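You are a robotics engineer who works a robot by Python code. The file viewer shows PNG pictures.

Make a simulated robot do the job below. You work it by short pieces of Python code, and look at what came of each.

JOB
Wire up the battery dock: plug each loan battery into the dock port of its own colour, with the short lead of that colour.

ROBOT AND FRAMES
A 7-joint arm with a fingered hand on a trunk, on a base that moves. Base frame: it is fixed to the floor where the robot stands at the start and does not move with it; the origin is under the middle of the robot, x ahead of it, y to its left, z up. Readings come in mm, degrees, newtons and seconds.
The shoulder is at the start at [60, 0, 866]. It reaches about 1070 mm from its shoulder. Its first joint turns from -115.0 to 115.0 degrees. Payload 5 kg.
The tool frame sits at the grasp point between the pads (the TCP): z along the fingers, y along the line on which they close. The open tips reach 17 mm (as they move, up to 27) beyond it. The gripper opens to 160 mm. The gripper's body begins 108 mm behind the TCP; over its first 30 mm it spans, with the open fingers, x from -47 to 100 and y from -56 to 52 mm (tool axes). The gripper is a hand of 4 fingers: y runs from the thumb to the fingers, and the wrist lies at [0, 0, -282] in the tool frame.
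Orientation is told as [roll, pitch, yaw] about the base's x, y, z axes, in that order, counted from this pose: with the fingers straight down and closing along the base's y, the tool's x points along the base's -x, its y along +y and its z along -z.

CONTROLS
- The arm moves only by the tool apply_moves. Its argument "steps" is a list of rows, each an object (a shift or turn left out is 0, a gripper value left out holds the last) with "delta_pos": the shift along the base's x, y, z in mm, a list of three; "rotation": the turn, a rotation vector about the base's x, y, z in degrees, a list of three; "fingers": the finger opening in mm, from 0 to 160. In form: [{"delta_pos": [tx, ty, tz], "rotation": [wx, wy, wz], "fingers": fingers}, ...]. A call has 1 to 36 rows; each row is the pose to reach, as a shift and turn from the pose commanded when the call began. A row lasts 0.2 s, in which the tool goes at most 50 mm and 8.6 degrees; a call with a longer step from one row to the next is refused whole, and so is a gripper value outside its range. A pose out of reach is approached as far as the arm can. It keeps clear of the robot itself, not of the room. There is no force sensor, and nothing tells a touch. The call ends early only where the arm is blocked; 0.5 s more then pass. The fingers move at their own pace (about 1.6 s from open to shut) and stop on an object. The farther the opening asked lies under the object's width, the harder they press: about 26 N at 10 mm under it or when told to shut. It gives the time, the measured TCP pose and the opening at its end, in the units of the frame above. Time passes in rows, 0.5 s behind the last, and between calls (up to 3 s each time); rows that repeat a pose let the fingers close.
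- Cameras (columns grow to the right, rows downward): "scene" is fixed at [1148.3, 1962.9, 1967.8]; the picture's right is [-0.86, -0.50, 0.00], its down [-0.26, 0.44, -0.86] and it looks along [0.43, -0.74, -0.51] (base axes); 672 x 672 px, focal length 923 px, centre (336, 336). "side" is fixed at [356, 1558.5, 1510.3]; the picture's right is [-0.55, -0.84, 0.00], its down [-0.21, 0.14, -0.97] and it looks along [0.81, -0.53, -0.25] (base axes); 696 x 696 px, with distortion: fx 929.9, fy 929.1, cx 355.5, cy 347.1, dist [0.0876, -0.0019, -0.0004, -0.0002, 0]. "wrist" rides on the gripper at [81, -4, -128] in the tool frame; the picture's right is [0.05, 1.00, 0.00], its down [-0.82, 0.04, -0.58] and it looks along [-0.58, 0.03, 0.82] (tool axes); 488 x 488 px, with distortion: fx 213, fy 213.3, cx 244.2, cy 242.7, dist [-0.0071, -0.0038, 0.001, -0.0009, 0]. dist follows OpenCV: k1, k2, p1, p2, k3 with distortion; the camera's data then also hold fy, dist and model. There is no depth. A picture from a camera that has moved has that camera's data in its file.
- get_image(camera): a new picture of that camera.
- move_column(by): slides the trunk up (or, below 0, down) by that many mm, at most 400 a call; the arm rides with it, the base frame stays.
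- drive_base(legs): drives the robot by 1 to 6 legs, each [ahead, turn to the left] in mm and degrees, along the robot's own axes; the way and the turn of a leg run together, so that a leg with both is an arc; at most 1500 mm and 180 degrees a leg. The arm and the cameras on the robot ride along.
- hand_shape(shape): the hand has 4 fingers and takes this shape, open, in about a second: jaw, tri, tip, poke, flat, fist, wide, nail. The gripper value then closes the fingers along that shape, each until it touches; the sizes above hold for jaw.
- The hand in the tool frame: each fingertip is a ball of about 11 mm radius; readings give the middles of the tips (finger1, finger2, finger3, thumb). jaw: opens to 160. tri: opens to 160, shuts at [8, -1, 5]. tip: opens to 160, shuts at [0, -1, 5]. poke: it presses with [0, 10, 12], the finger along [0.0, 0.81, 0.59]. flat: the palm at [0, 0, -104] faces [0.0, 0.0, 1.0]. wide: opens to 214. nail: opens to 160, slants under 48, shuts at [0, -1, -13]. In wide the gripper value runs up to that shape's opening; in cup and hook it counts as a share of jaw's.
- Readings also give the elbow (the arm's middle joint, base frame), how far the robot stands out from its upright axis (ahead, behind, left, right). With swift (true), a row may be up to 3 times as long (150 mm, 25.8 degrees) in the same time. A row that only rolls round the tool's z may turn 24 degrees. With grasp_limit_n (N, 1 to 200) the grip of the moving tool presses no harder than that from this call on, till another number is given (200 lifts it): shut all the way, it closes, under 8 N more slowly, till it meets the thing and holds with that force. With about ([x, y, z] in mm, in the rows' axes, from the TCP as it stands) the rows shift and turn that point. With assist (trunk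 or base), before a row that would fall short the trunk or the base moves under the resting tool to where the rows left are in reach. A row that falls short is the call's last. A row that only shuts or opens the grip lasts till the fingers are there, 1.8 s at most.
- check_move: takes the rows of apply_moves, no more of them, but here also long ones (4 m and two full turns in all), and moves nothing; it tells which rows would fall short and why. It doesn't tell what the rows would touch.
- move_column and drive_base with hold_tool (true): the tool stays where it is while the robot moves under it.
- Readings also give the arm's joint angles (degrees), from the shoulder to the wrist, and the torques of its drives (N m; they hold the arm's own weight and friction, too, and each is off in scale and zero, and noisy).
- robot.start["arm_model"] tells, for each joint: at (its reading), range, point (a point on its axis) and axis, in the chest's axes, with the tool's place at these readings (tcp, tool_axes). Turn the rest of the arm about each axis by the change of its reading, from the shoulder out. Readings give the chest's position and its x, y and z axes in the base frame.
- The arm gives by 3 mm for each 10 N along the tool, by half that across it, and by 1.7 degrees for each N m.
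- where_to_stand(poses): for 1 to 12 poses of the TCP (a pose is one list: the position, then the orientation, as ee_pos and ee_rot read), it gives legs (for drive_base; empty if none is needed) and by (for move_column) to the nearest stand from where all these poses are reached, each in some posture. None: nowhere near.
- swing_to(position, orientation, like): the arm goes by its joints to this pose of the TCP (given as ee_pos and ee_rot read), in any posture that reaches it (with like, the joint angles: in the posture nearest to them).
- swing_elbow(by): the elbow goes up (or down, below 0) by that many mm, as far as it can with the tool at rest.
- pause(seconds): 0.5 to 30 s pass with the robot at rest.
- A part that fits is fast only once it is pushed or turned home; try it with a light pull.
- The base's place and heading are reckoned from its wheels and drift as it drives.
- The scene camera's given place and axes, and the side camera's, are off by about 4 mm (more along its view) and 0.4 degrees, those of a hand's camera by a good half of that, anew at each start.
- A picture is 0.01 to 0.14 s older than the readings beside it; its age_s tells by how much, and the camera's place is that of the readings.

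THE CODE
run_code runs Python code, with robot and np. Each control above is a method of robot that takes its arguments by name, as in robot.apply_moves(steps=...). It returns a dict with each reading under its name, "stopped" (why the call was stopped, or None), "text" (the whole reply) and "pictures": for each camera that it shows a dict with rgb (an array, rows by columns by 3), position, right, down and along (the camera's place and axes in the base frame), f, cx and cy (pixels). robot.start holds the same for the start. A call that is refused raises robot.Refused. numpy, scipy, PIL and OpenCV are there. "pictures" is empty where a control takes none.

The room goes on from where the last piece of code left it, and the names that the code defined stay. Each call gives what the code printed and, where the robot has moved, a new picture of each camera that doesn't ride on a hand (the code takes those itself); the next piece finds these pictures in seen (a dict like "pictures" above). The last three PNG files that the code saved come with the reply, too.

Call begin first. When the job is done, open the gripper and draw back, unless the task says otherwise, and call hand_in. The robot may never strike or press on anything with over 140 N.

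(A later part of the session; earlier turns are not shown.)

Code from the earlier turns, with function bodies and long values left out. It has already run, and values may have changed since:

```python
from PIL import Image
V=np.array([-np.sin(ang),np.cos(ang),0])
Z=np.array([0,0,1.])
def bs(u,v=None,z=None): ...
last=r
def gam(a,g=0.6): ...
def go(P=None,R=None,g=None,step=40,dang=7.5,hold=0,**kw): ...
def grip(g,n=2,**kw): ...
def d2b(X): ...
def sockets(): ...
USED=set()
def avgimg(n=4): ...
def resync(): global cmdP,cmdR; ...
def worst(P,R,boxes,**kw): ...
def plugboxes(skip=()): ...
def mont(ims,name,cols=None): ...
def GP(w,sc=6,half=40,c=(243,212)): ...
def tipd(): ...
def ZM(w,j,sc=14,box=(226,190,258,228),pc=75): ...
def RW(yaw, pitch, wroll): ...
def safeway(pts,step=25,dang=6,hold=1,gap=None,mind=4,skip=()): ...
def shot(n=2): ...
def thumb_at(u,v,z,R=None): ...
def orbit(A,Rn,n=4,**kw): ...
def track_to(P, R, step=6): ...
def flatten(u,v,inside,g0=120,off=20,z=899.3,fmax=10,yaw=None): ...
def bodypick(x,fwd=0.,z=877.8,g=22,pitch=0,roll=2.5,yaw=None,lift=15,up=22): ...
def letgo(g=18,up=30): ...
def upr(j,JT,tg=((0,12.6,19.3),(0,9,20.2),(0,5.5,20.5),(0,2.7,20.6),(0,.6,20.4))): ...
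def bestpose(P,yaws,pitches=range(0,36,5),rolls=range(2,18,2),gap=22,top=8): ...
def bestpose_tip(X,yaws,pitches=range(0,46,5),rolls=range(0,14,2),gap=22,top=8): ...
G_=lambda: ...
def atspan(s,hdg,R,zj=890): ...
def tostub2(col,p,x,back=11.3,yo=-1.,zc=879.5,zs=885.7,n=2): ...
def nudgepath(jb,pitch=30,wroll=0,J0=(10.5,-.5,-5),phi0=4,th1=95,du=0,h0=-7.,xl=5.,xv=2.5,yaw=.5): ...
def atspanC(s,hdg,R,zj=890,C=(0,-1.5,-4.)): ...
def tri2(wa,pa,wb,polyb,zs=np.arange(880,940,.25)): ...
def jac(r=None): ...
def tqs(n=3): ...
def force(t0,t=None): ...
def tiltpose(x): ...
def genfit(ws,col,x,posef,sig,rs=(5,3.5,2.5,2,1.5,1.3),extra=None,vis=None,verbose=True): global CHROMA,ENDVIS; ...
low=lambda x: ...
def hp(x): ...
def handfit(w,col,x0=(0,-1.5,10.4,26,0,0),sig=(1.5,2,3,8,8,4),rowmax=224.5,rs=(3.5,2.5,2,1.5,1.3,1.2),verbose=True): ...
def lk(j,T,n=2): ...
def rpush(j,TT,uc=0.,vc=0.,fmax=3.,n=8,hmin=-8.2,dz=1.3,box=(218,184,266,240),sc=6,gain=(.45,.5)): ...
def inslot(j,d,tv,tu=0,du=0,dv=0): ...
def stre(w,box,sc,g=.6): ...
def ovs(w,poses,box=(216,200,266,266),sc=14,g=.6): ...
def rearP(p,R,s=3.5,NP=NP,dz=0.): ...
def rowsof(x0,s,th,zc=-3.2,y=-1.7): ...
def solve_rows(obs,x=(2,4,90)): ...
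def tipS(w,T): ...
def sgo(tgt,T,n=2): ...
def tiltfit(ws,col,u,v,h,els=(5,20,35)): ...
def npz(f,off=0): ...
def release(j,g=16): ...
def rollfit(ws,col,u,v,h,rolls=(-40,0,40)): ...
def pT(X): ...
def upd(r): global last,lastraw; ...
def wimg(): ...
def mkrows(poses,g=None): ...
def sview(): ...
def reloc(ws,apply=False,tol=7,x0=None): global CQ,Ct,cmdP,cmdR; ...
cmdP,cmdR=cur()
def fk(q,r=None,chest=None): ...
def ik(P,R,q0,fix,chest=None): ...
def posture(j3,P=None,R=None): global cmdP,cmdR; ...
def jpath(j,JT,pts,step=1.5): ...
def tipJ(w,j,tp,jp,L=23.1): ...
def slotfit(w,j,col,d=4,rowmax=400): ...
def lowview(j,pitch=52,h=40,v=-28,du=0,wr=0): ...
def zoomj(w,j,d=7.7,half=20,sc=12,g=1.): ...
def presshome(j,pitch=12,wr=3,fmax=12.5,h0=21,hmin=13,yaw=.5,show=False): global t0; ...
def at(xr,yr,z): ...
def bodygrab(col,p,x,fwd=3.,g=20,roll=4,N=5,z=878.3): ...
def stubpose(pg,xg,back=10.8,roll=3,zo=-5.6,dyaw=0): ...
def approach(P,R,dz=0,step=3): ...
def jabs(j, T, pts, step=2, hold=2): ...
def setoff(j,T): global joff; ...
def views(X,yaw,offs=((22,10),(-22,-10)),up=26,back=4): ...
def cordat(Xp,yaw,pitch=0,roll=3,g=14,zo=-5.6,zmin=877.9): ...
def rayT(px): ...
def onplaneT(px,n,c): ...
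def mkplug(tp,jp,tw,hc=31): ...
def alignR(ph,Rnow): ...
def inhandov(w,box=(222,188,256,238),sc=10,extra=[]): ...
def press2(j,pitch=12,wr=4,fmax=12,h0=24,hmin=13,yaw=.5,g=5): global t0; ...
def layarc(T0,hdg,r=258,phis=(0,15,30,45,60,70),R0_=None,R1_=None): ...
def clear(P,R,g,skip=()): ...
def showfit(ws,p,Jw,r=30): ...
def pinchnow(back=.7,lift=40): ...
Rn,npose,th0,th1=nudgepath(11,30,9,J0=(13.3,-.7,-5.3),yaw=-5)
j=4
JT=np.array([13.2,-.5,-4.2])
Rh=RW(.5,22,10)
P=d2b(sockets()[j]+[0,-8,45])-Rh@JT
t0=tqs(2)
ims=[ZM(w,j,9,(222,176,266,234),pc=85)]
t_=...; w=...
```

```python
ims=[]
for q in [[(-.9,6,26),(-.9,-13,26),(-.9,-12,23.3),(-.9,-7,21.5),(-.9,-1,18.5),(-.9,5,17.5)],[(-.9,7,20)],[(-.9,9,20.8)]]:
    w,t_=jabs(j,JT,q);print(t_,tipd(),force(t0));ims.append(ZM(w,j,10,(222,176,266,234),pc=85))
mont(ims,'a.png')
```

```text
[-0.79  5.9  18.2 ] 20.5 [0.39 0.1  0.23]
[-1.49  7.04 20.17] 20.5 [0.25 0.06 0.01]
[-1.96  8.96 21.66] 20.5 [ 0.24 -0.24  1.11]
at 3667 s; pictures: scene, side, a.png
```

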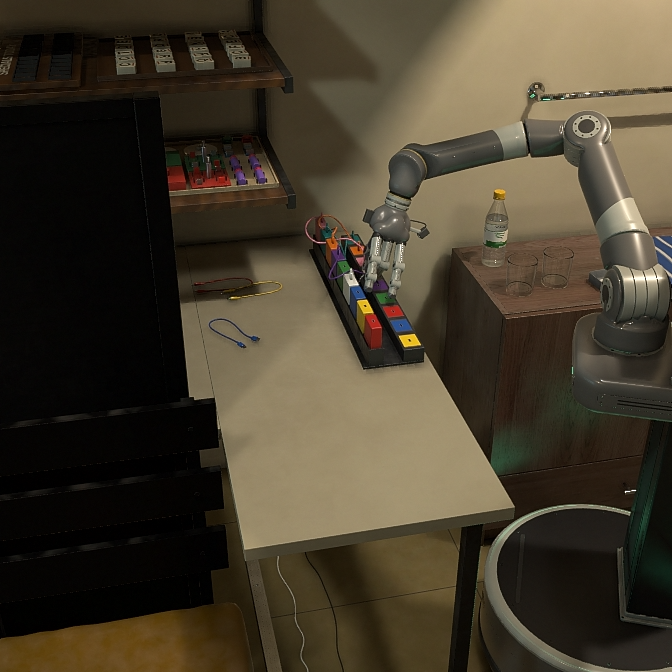

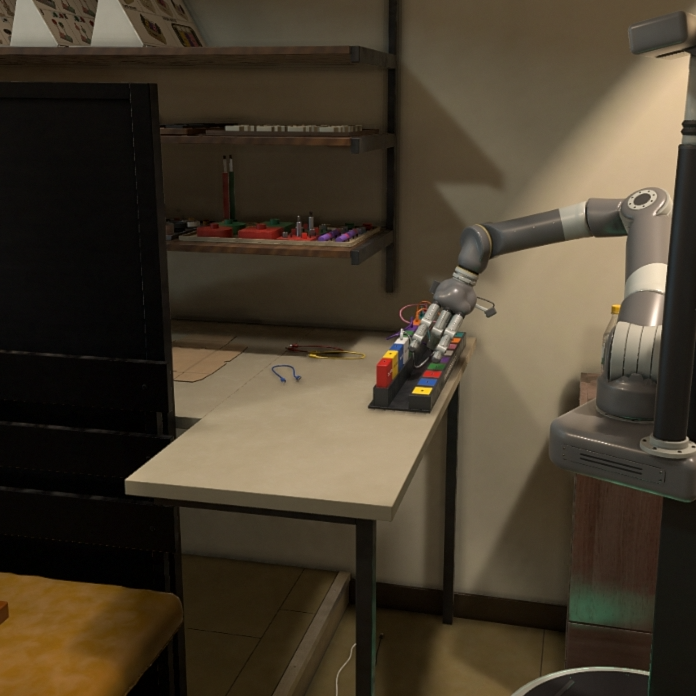

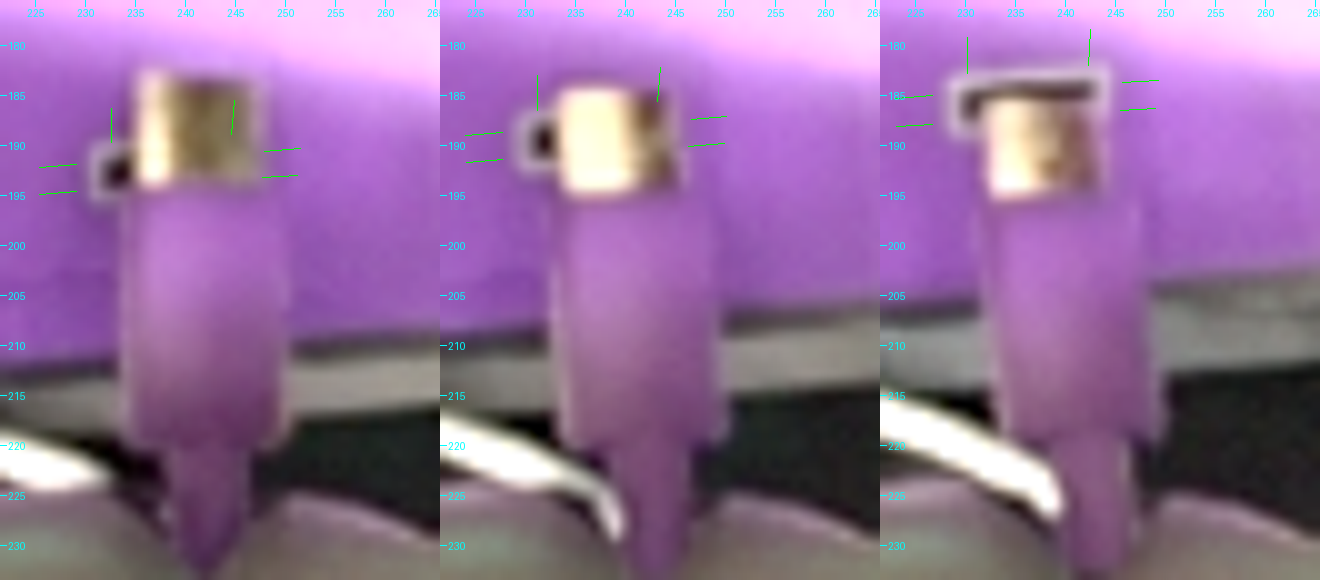

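```python
ims=[]
for q in [[(.6,8.6,20.8)],[(.4,7.5,20.8)]]:
    w,t_=jabs(j,JT,q);print(t_,tipd(),force(t0));ims.append(ZM(w,j,10,(222,176,266,234),pc=85))
mont(ims,'a.png')
```

```text
[ 0.29  9.51 21.55] 20.5 [0.48 0.02 0.64]
[ 0.83  7.83 21.54] 20.5 [ 0.39 -0.59  0.36]
at 3669 s; pictures: scene, side, a.png
```

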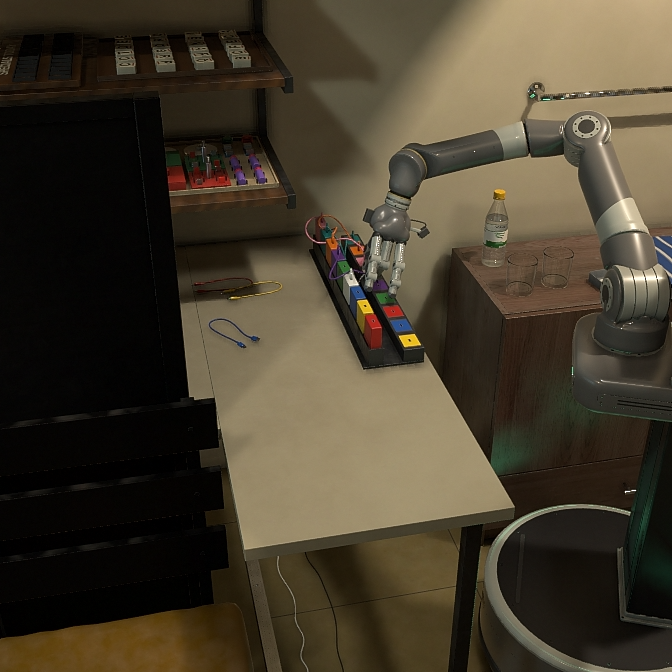

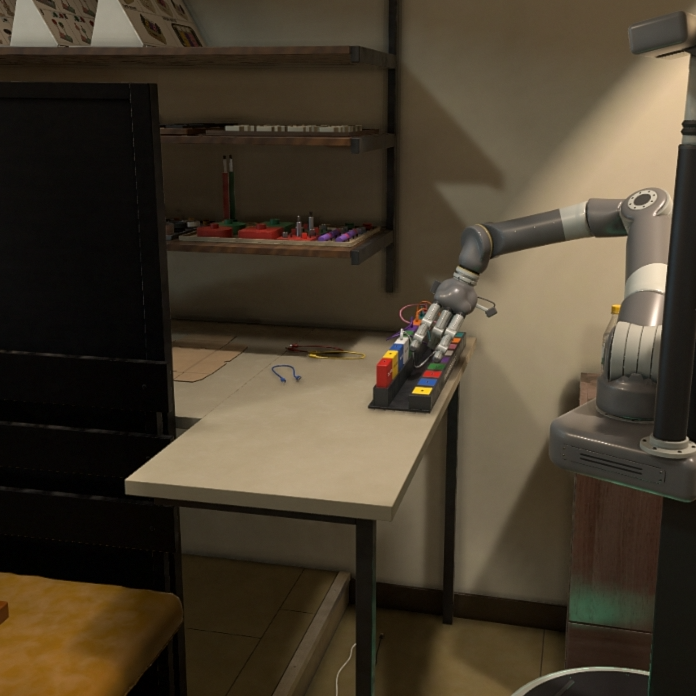

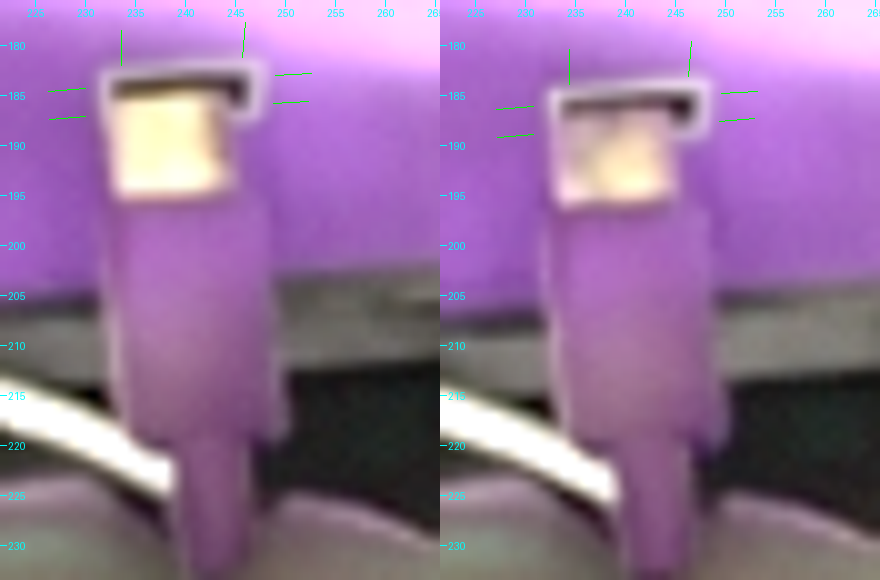

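```python
ims=[]
for q in [[(-.6,7.5,20.8)],[(-.6,5.5,20.7)]]:
    w,t_=jabs(j,JT,q);print(t_,tipd(),force(t0));ims.append(ZM(w,j,10,(222,176,266,234),pc=85))
mont(ims,'a.png')
```

```text
[ 0.01  7.95 21.49] 20.5 [ 0.18 -0.47  0.65]
[-0.15  5.57 21.56] 20.5 [ 0.18 -0.6   0.17]
at 3670 s; pictures: scene, side, a.png
```

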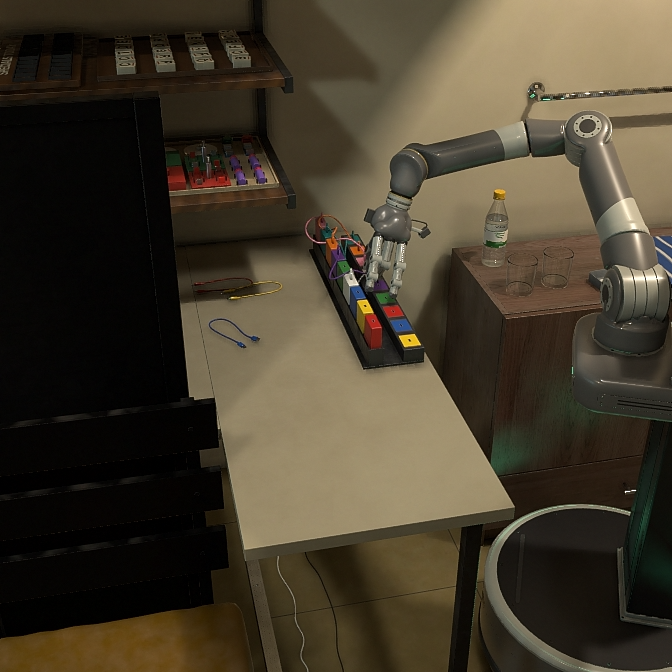

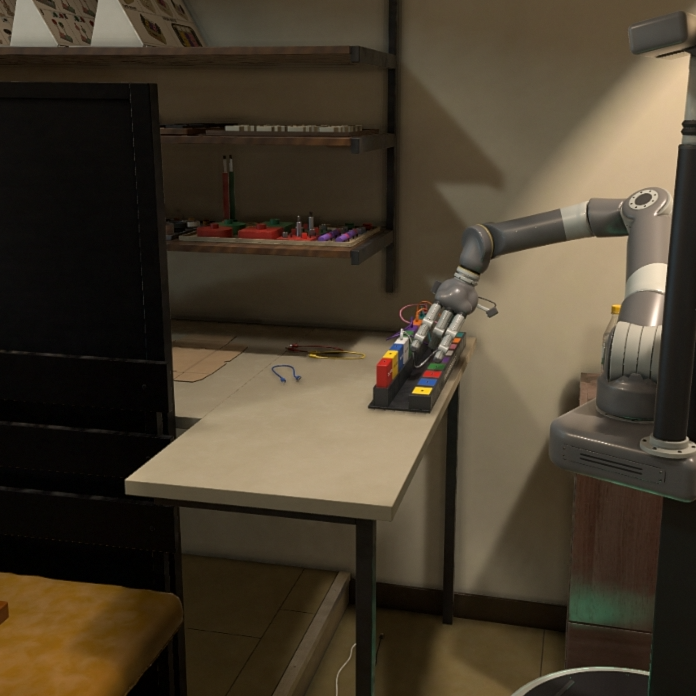

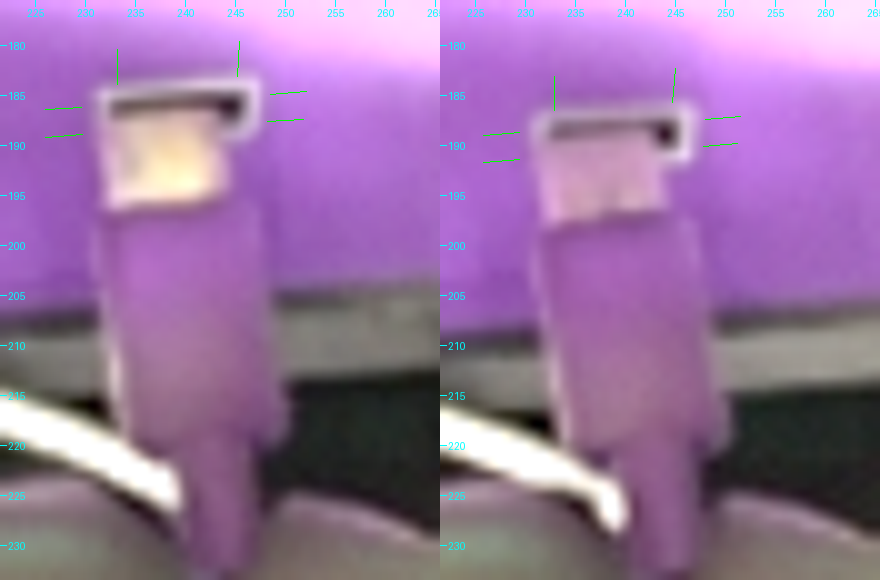

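```python
ims=[]
for q in [[(-1.5,7,21.0)],[(-2.4,7,21.0)]]:
    w,t_=jabs(j,JT,q);print(t_,tipd(),force(t0));ims.append(ZM(w,j,10,(222,176,266,234),pc=85))
mont(ims,'a.png')
```

```text
[-1.05  7.46 20.95] 20.5 [ 0.15 -0.94  0.77]
[-1.97  6.71 21.83] 20.5 [ 0.07 -0.29  0.38]
at 3672 s; pictures: scene, side, a.png
```

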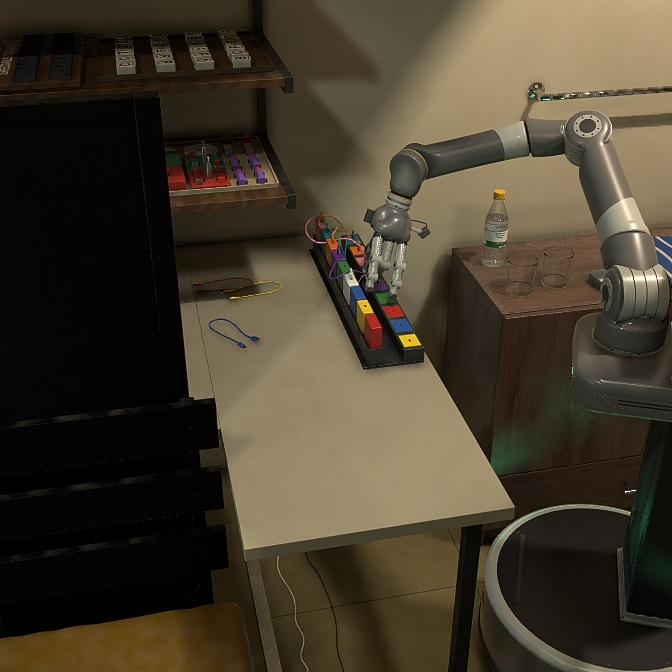

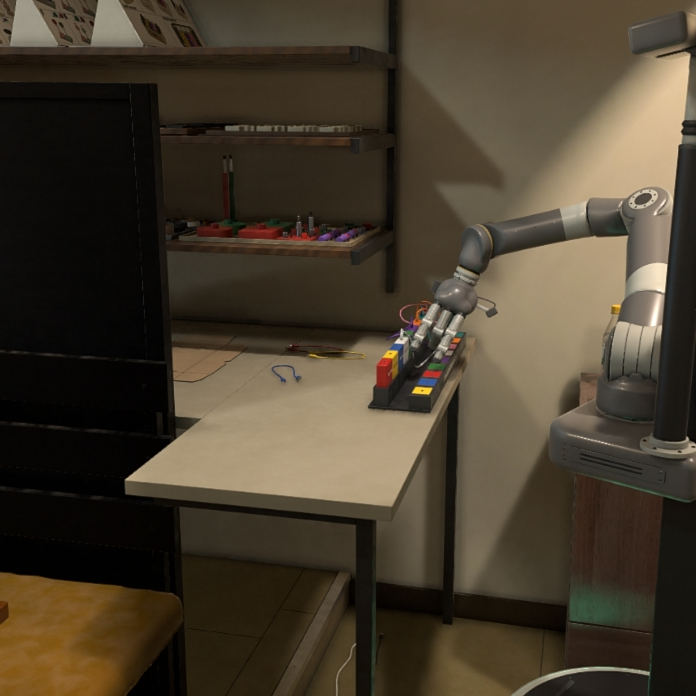

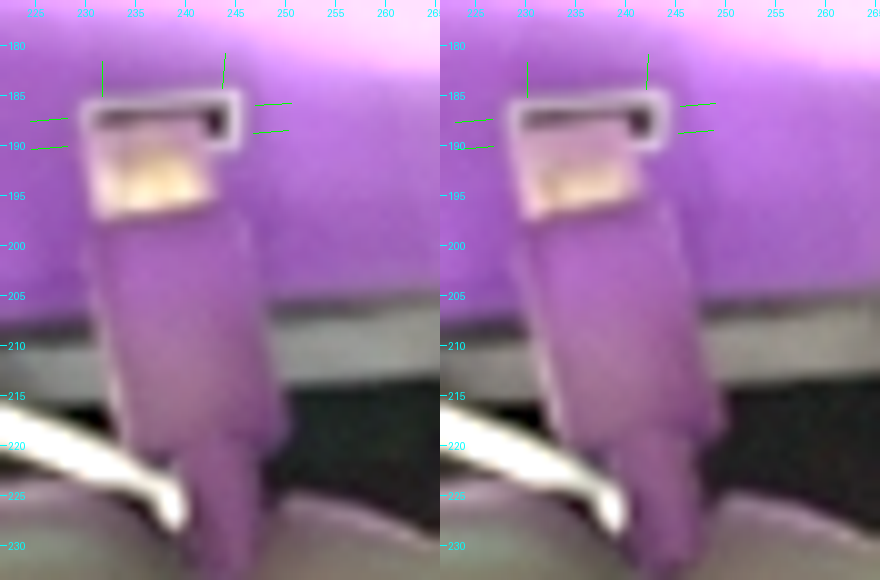

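```python
ims=[]
for q in [[(-2.0,8.2,21.0)],[(-1.8,9.0,20.8)]]:
    w,t_=jabs(j,JT,q);print(t_,tipd(),force(t0));ims.append(ZM(w,j,10,(222,176,266,234),pc=85))
mont(ims,'a.png')
```

```text
[-2.11  8.4  21.7 ] 20.5 [ 0.24 -0.02  0.51]
[-1.82  9.35 21.62] 20.5 [0.32 0.12 0.78]
at 3674 s; pictures: scene, side, a.png
```

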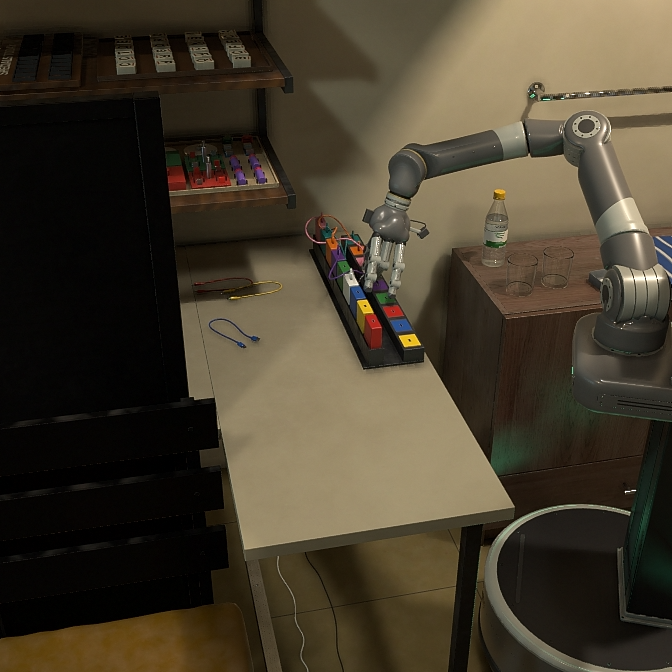

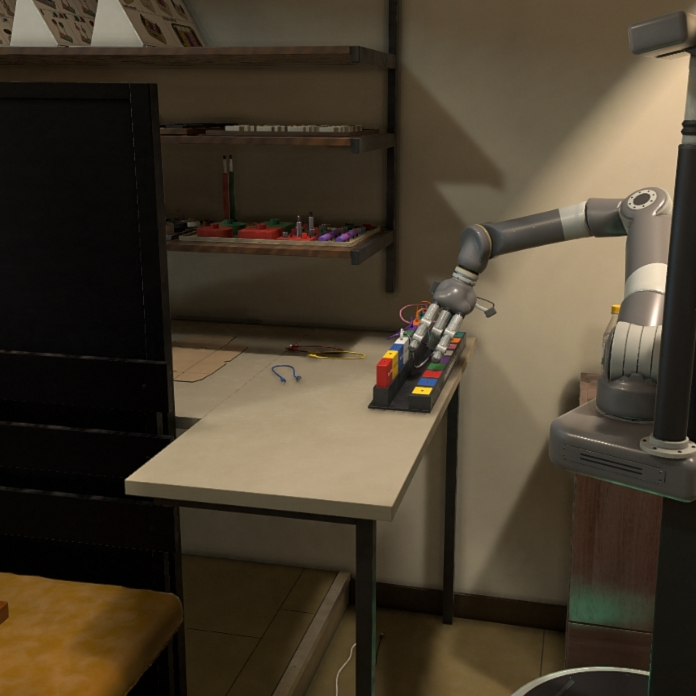

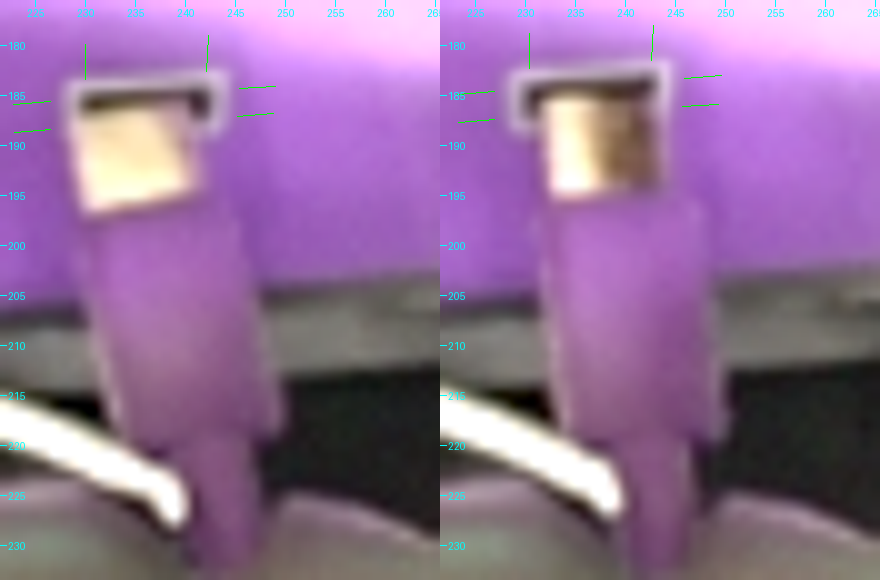

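```python
ims=[]
for q in [[(-1.0,9.0,20.8)]]:
    w,t_=jabs(j,JT,q);w=shot(4);print(t_,tipd(),force(t0));ims.append(ZM(w,j,12,(222,176,266,234),pc=85))
mont(ims,'a.png')
```

```text
[-0.83  9.09 21.54] 20.5 [ 0.33 -0.2   0.78]
at 3678 s; pictures: scene, side, a.png
```

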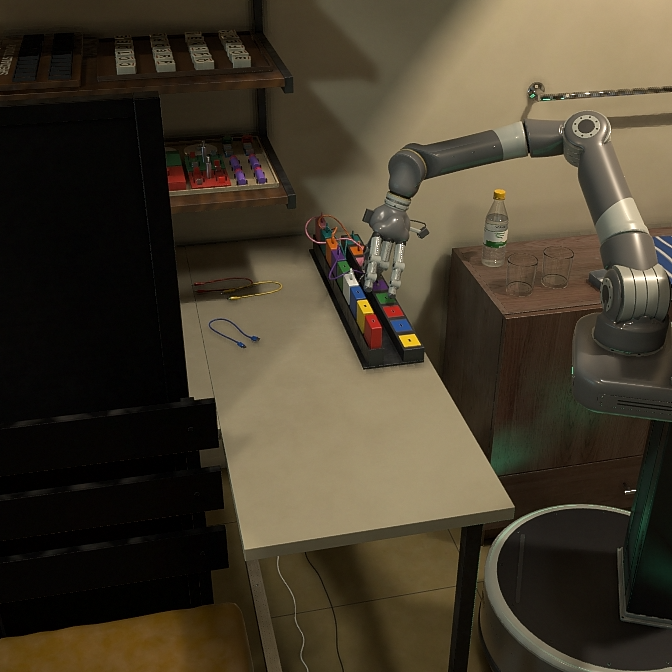

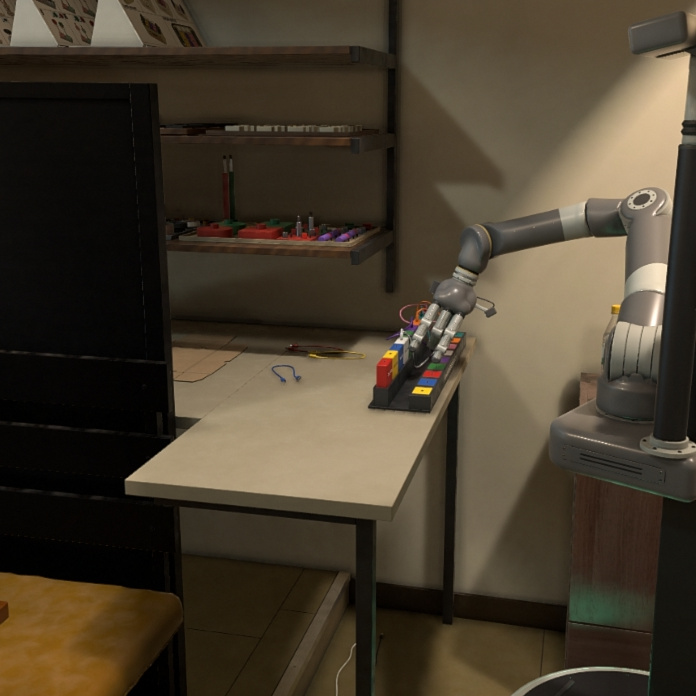

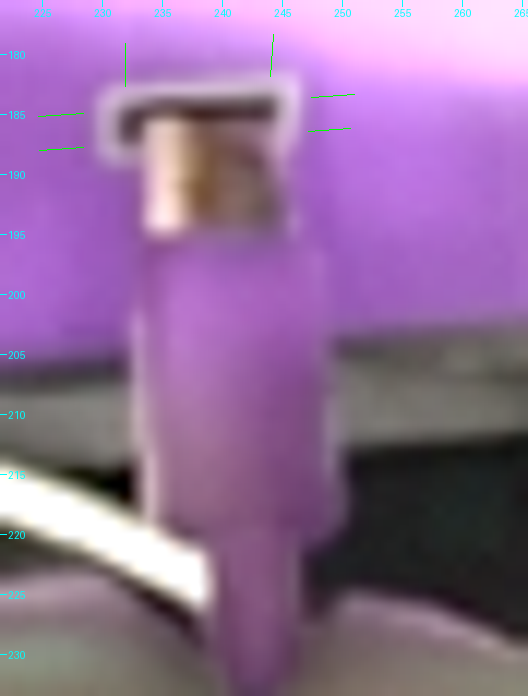

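```python
ims=[]
for q in [[(1.2,8.2,20.3)],[(2.8,8.2,20.2)],[(1.0,7.5,20.2)]]:
    w,t_=jabs(j,JT,q);print(t_,tipd(),force(t0));ims.append(ZM(w,j,10,(222,176,266,234),pc=85))
mont(ims,'a.png')
```

```text
[ 0.67  8.33 21.21] 20.5 [ 0.3  -0.41  0.16]
[ 2.45  7.99 21.08] 20.5 [ 0.35 -0.21  0.6 ]
[ 0.53  7.47 21.26] 20.5 [ 0.17 -0.12  0.29]
at 3680 s; pictures: scene, side, a.png
```

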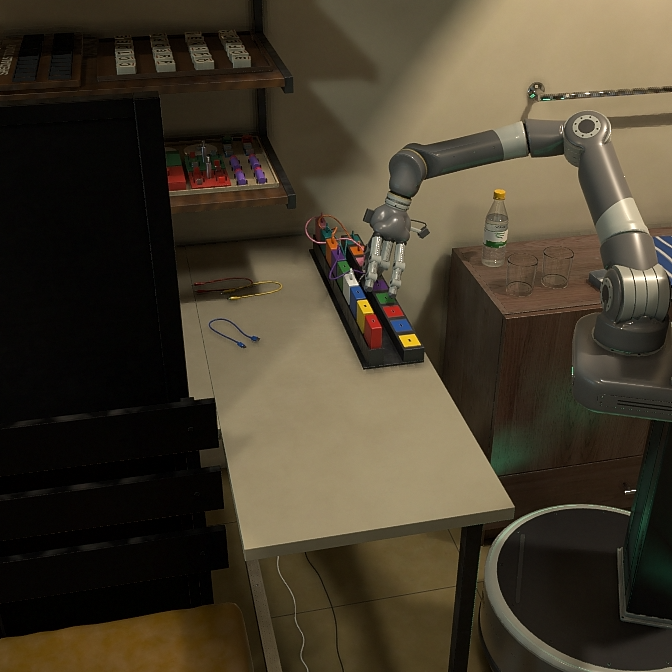

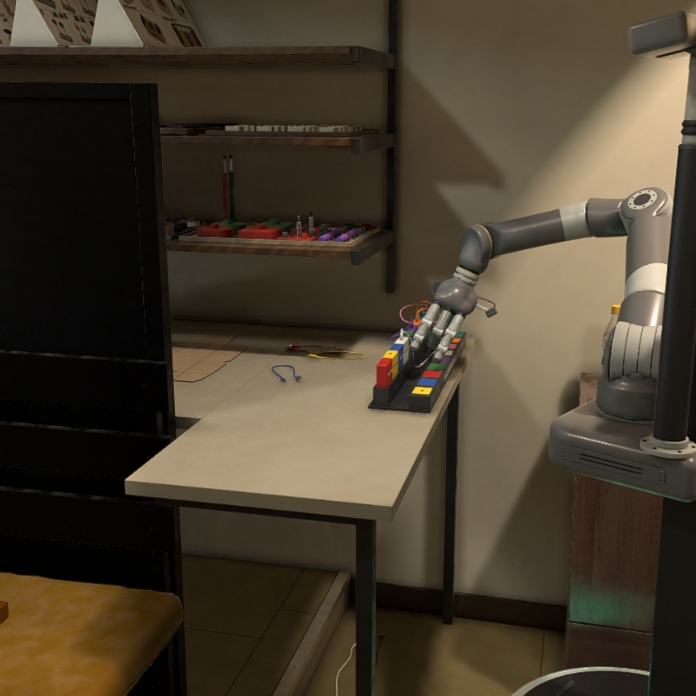

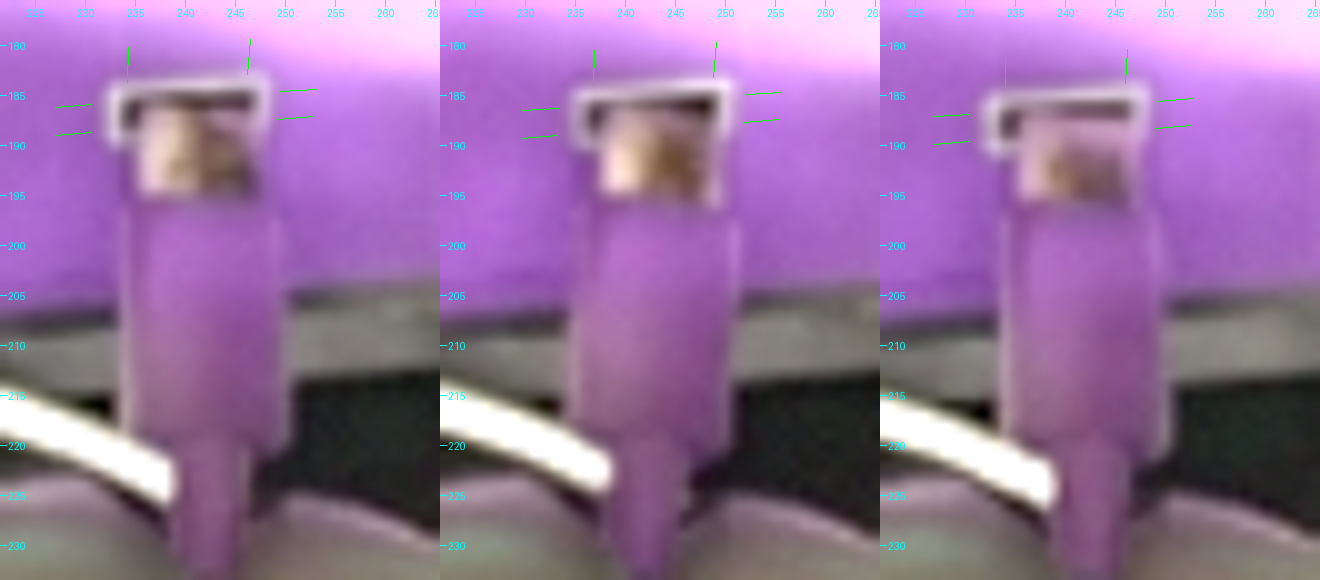

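```python
def hangview(j,w,t_,sc=14,box=(224,180,260,232)):
    return [ZM(w,j,sc,box,pc=85),ovs(w,[inslot(j,23.1-t_[2],0,0,du=0,dv=t_[1])],box=box,sc=sc,g=.8)]
w,t_=jabs(j,JT,[(-.3,5,23),(-.5,1,25),(-.6,-1.5,24.6)],hold=5);w=shot(4);print(t_)
mont(hangview(j,w,t_),'a.png')
```

```text
[-1.01 -1.12 25.32]
at 3683 s; pictures: scene, side, a.png
```

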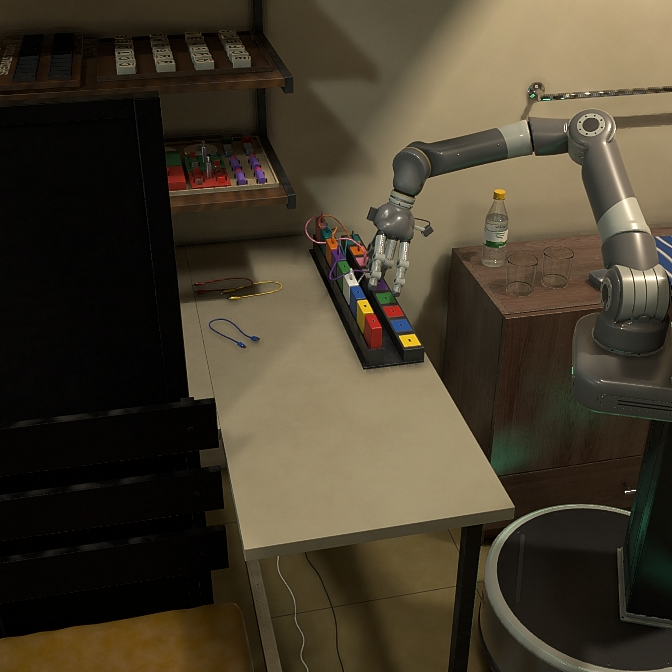

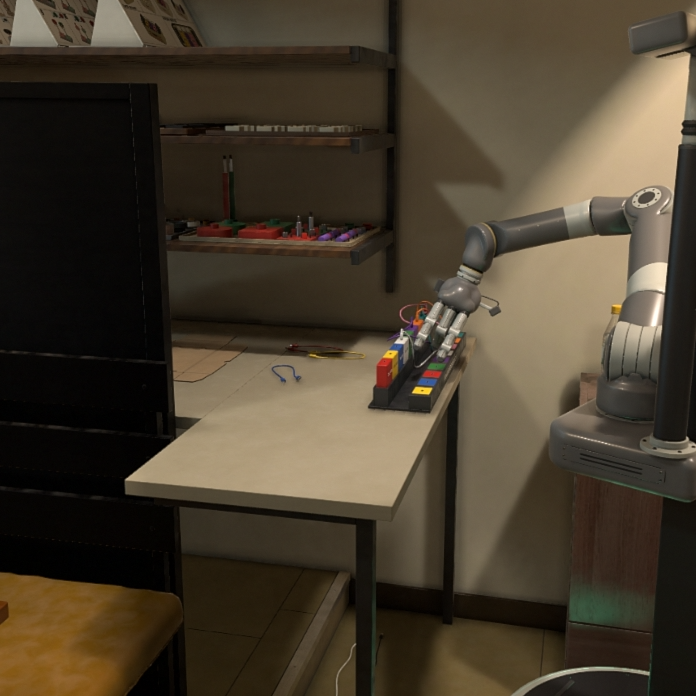

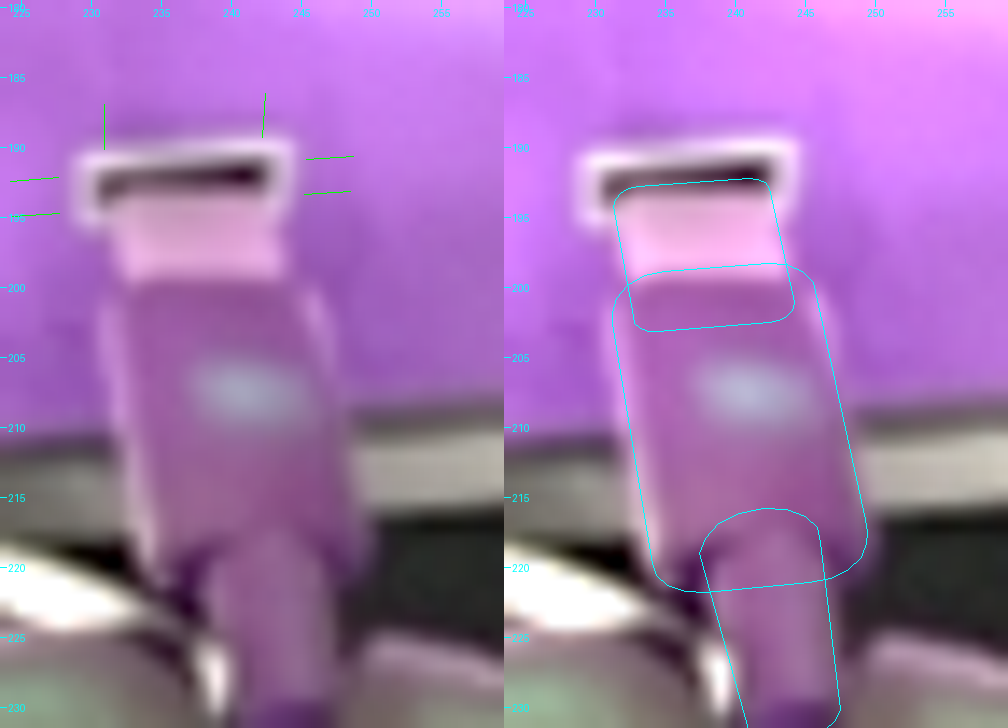

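```python
ims=[]
for q in [[(-.6,-1.2,23),(-.6,0,22.2)],[(-.6,2,21.4)],[(-.6,1,20.3)]]:
    w,t_=jabs(j,JT,q);print(t_,tipd(),force(t0));ims.append(ZM(w,j,12,(224,180,260,232),pc=85))
mont(ims,'a.png')
```

```text
[-0.99  0.38 23.19] 20.5 [ 0.15 -0.22  0.27]
[-0.41  1.97 22.24] 20.5 [ 0.17 -0.15 -0.19]
[-0.68  0.94 21.27] 20.5 [ 0.39 -0.83  0.03]
at 3685 s; pictures: scene, side, a.png
```

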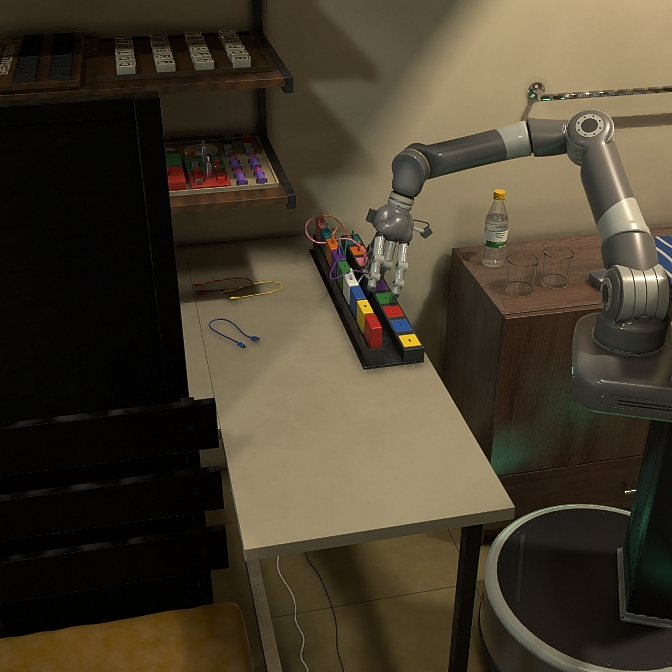

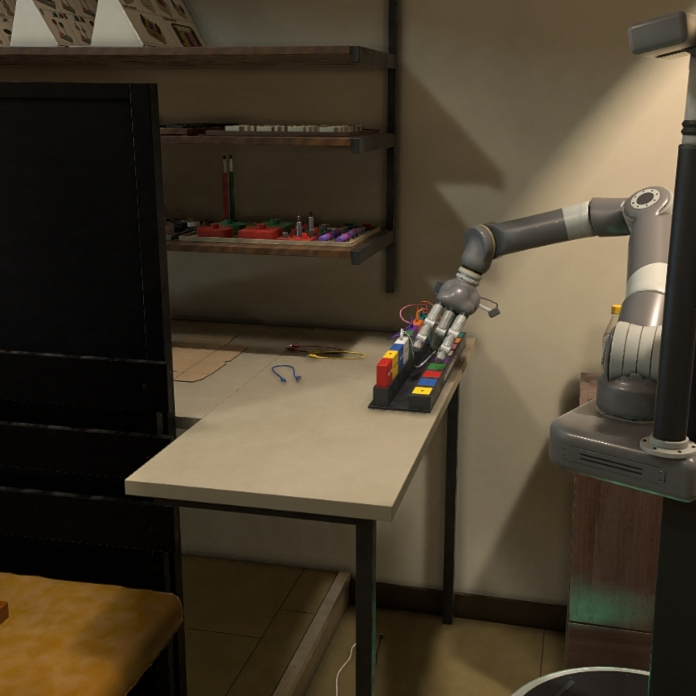

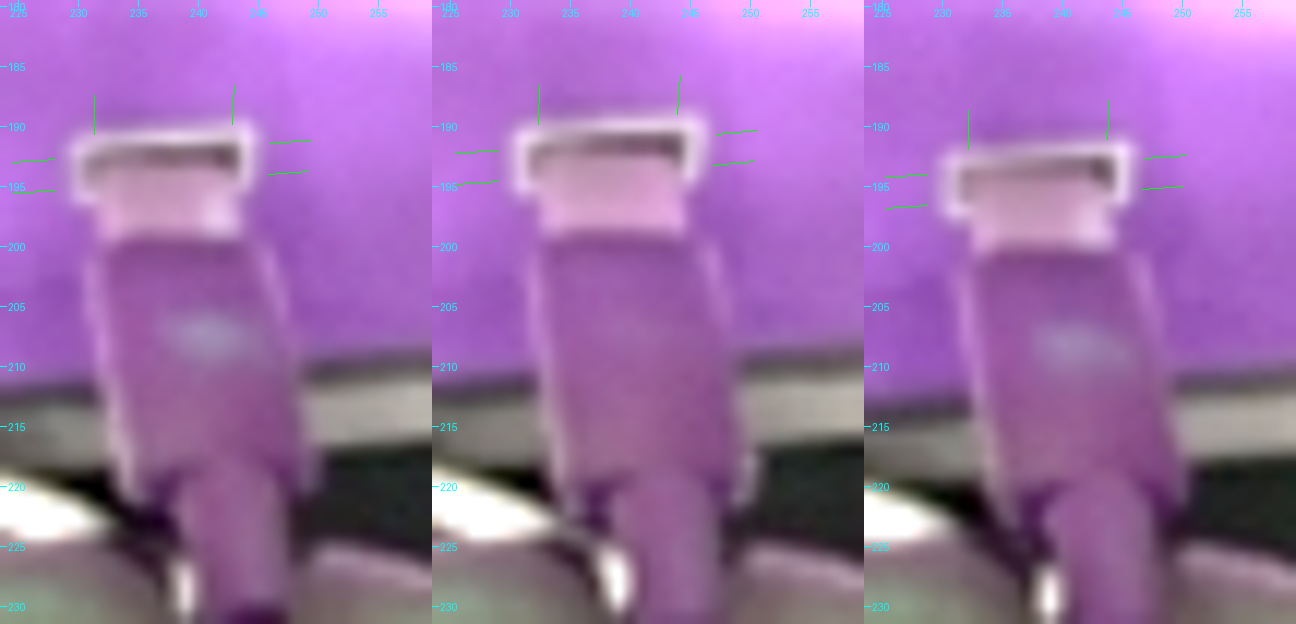

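```python
ims=rpush(j,JT,-.4,.4,fmax=6,hmin=9.5,n=7,box=(222,184,266,246),sc=6)
mont(ims,'a.png',7)
```

```text
[-0.49  0.89 20.17] [ 0.63  0.28 -1.33] 20.5
[-0.27  0.65 18.61] [ 0.3  -0.15 -0.92] 20.5
[-0.18  0.69 17.75] [ 0.45  0.41 -1.54] 20.9
[-0.12  0.55 17.  ] [ 0.35 -0.09 -0.9 ] 20.9
[-0.11 -0.03 15.56] [ 0.38  0.21 -1.66] 19.6
[-0.22 -0.26 14.22] [ 0.57 -0.37 -1.44] 19.6
[ 0.07  0.21 13.26] [ 0.79 -0.25 -2.81] 19.6
at 3690 s; pictures: scene, side, a.png
```

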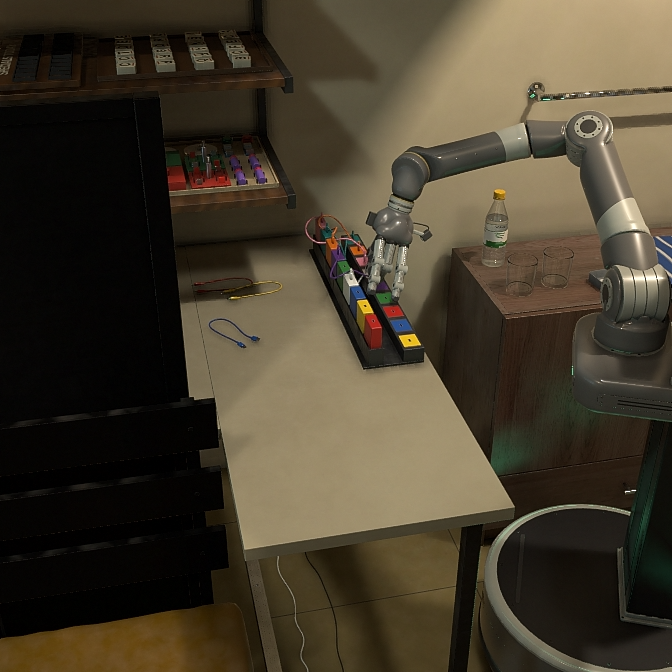

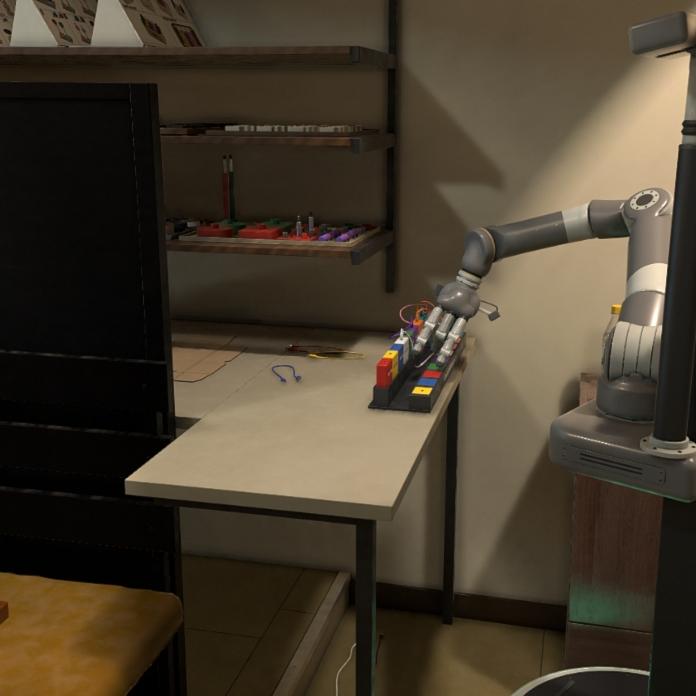

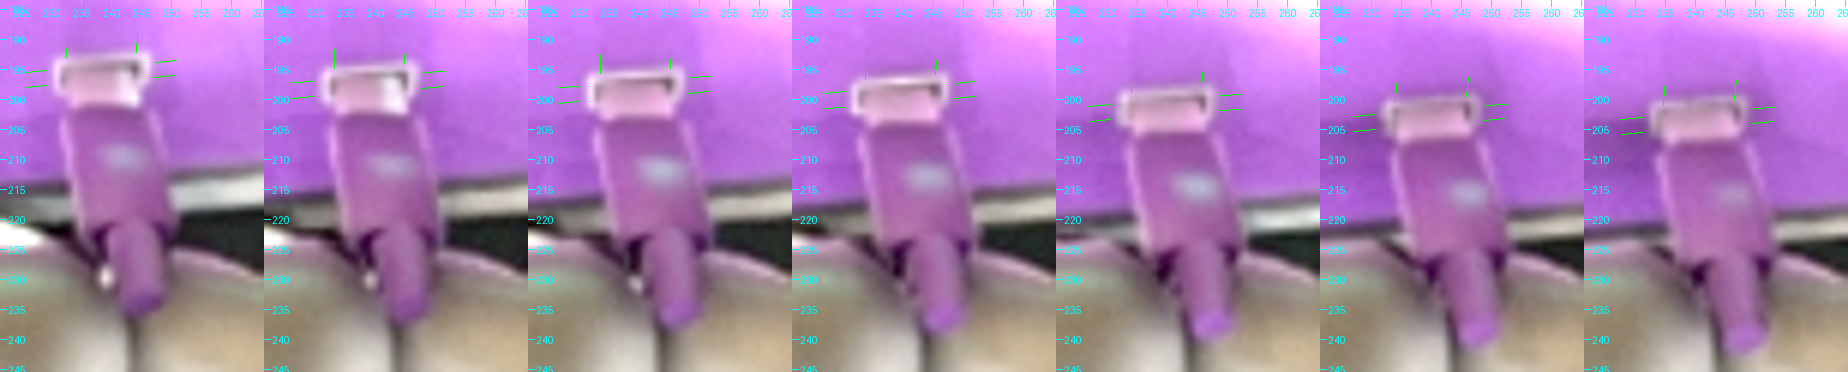

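```python
ims=rpush(j,JT,0,.4,fmax=10,hmin=9.3,n=6,box=(222,190,266,252),sc=7)
print({k:last[k] for k in last if 'finger' in k or 'thumb' in k})
mont(ims,'a.png',6)
```

```text
[-0.96  0.61 12.59] [ 0.84 -0.69 -2.8 ] 19.6
[-0.16  0.11 11.2 ] [ 1.48 -0.17 -4.1 ] 19.6
[0.27 0.76 9.76] [ 0.74 -0.76 -3.6 ] 19.7
[0.36 0.23 9.26] [ 0.58 -0.76 -3.85] 18.7
{'finger_gap': 0.0, 'fingertips': [[29.5, 100.1, 2.5], [-0.8, 7.1, -12.3], [-29.6, 99.7, 1.9], [-0.8, -11.6, -15.3]]}
at 3692 s; pictures: scene, side, a.png
```

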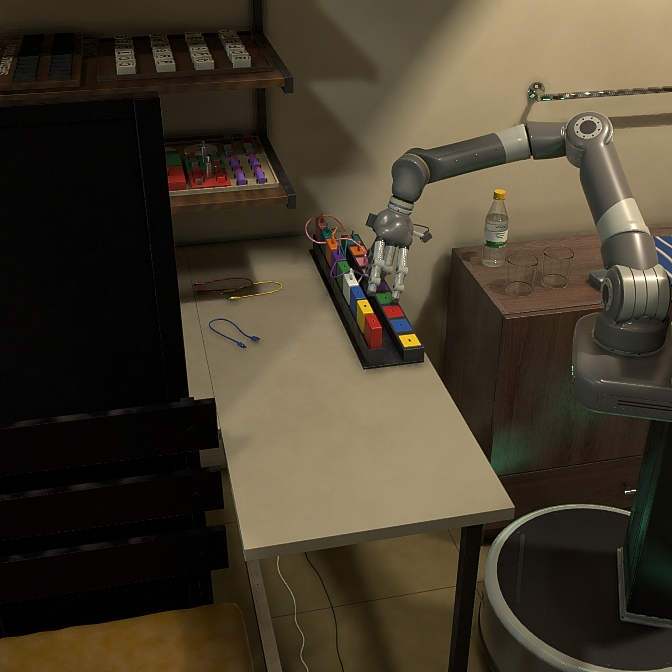

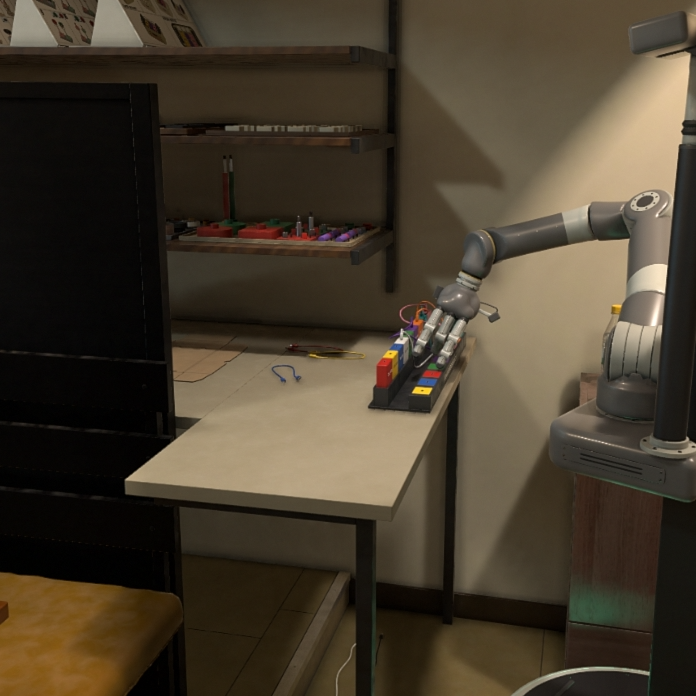

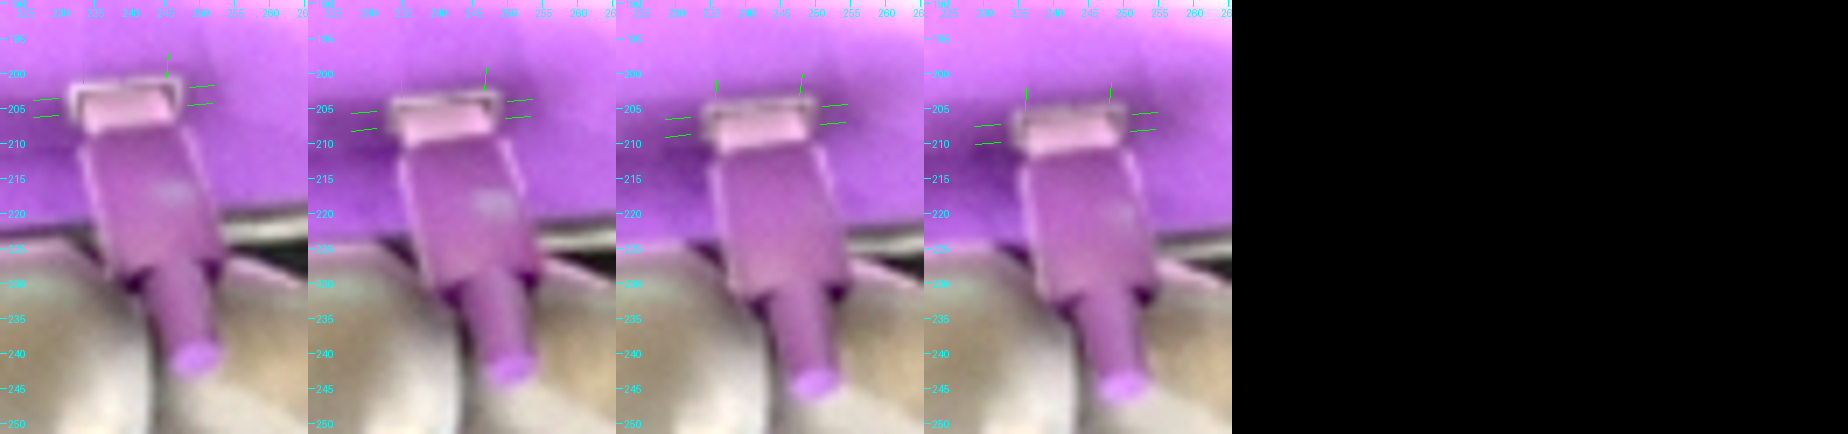

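```python
grip(5,2,grasp_limit_n=200);grip(14,3);resync();USED.add(j)
go(cmdP+Z*6+V*1,step=3,hold=1);go(cmdP+Z*18,step=4,hold=1);go(cmdP-V*14,step=5,hold=1);w=shot(4)
mont(zoomj(w,j,d=2.5,g=.8)+[np.array(Image.fromarray(gam(w['rgb'],.8)))],'a.png')
```

```text
at 3698 s; pictures: scene, side, a.png
```

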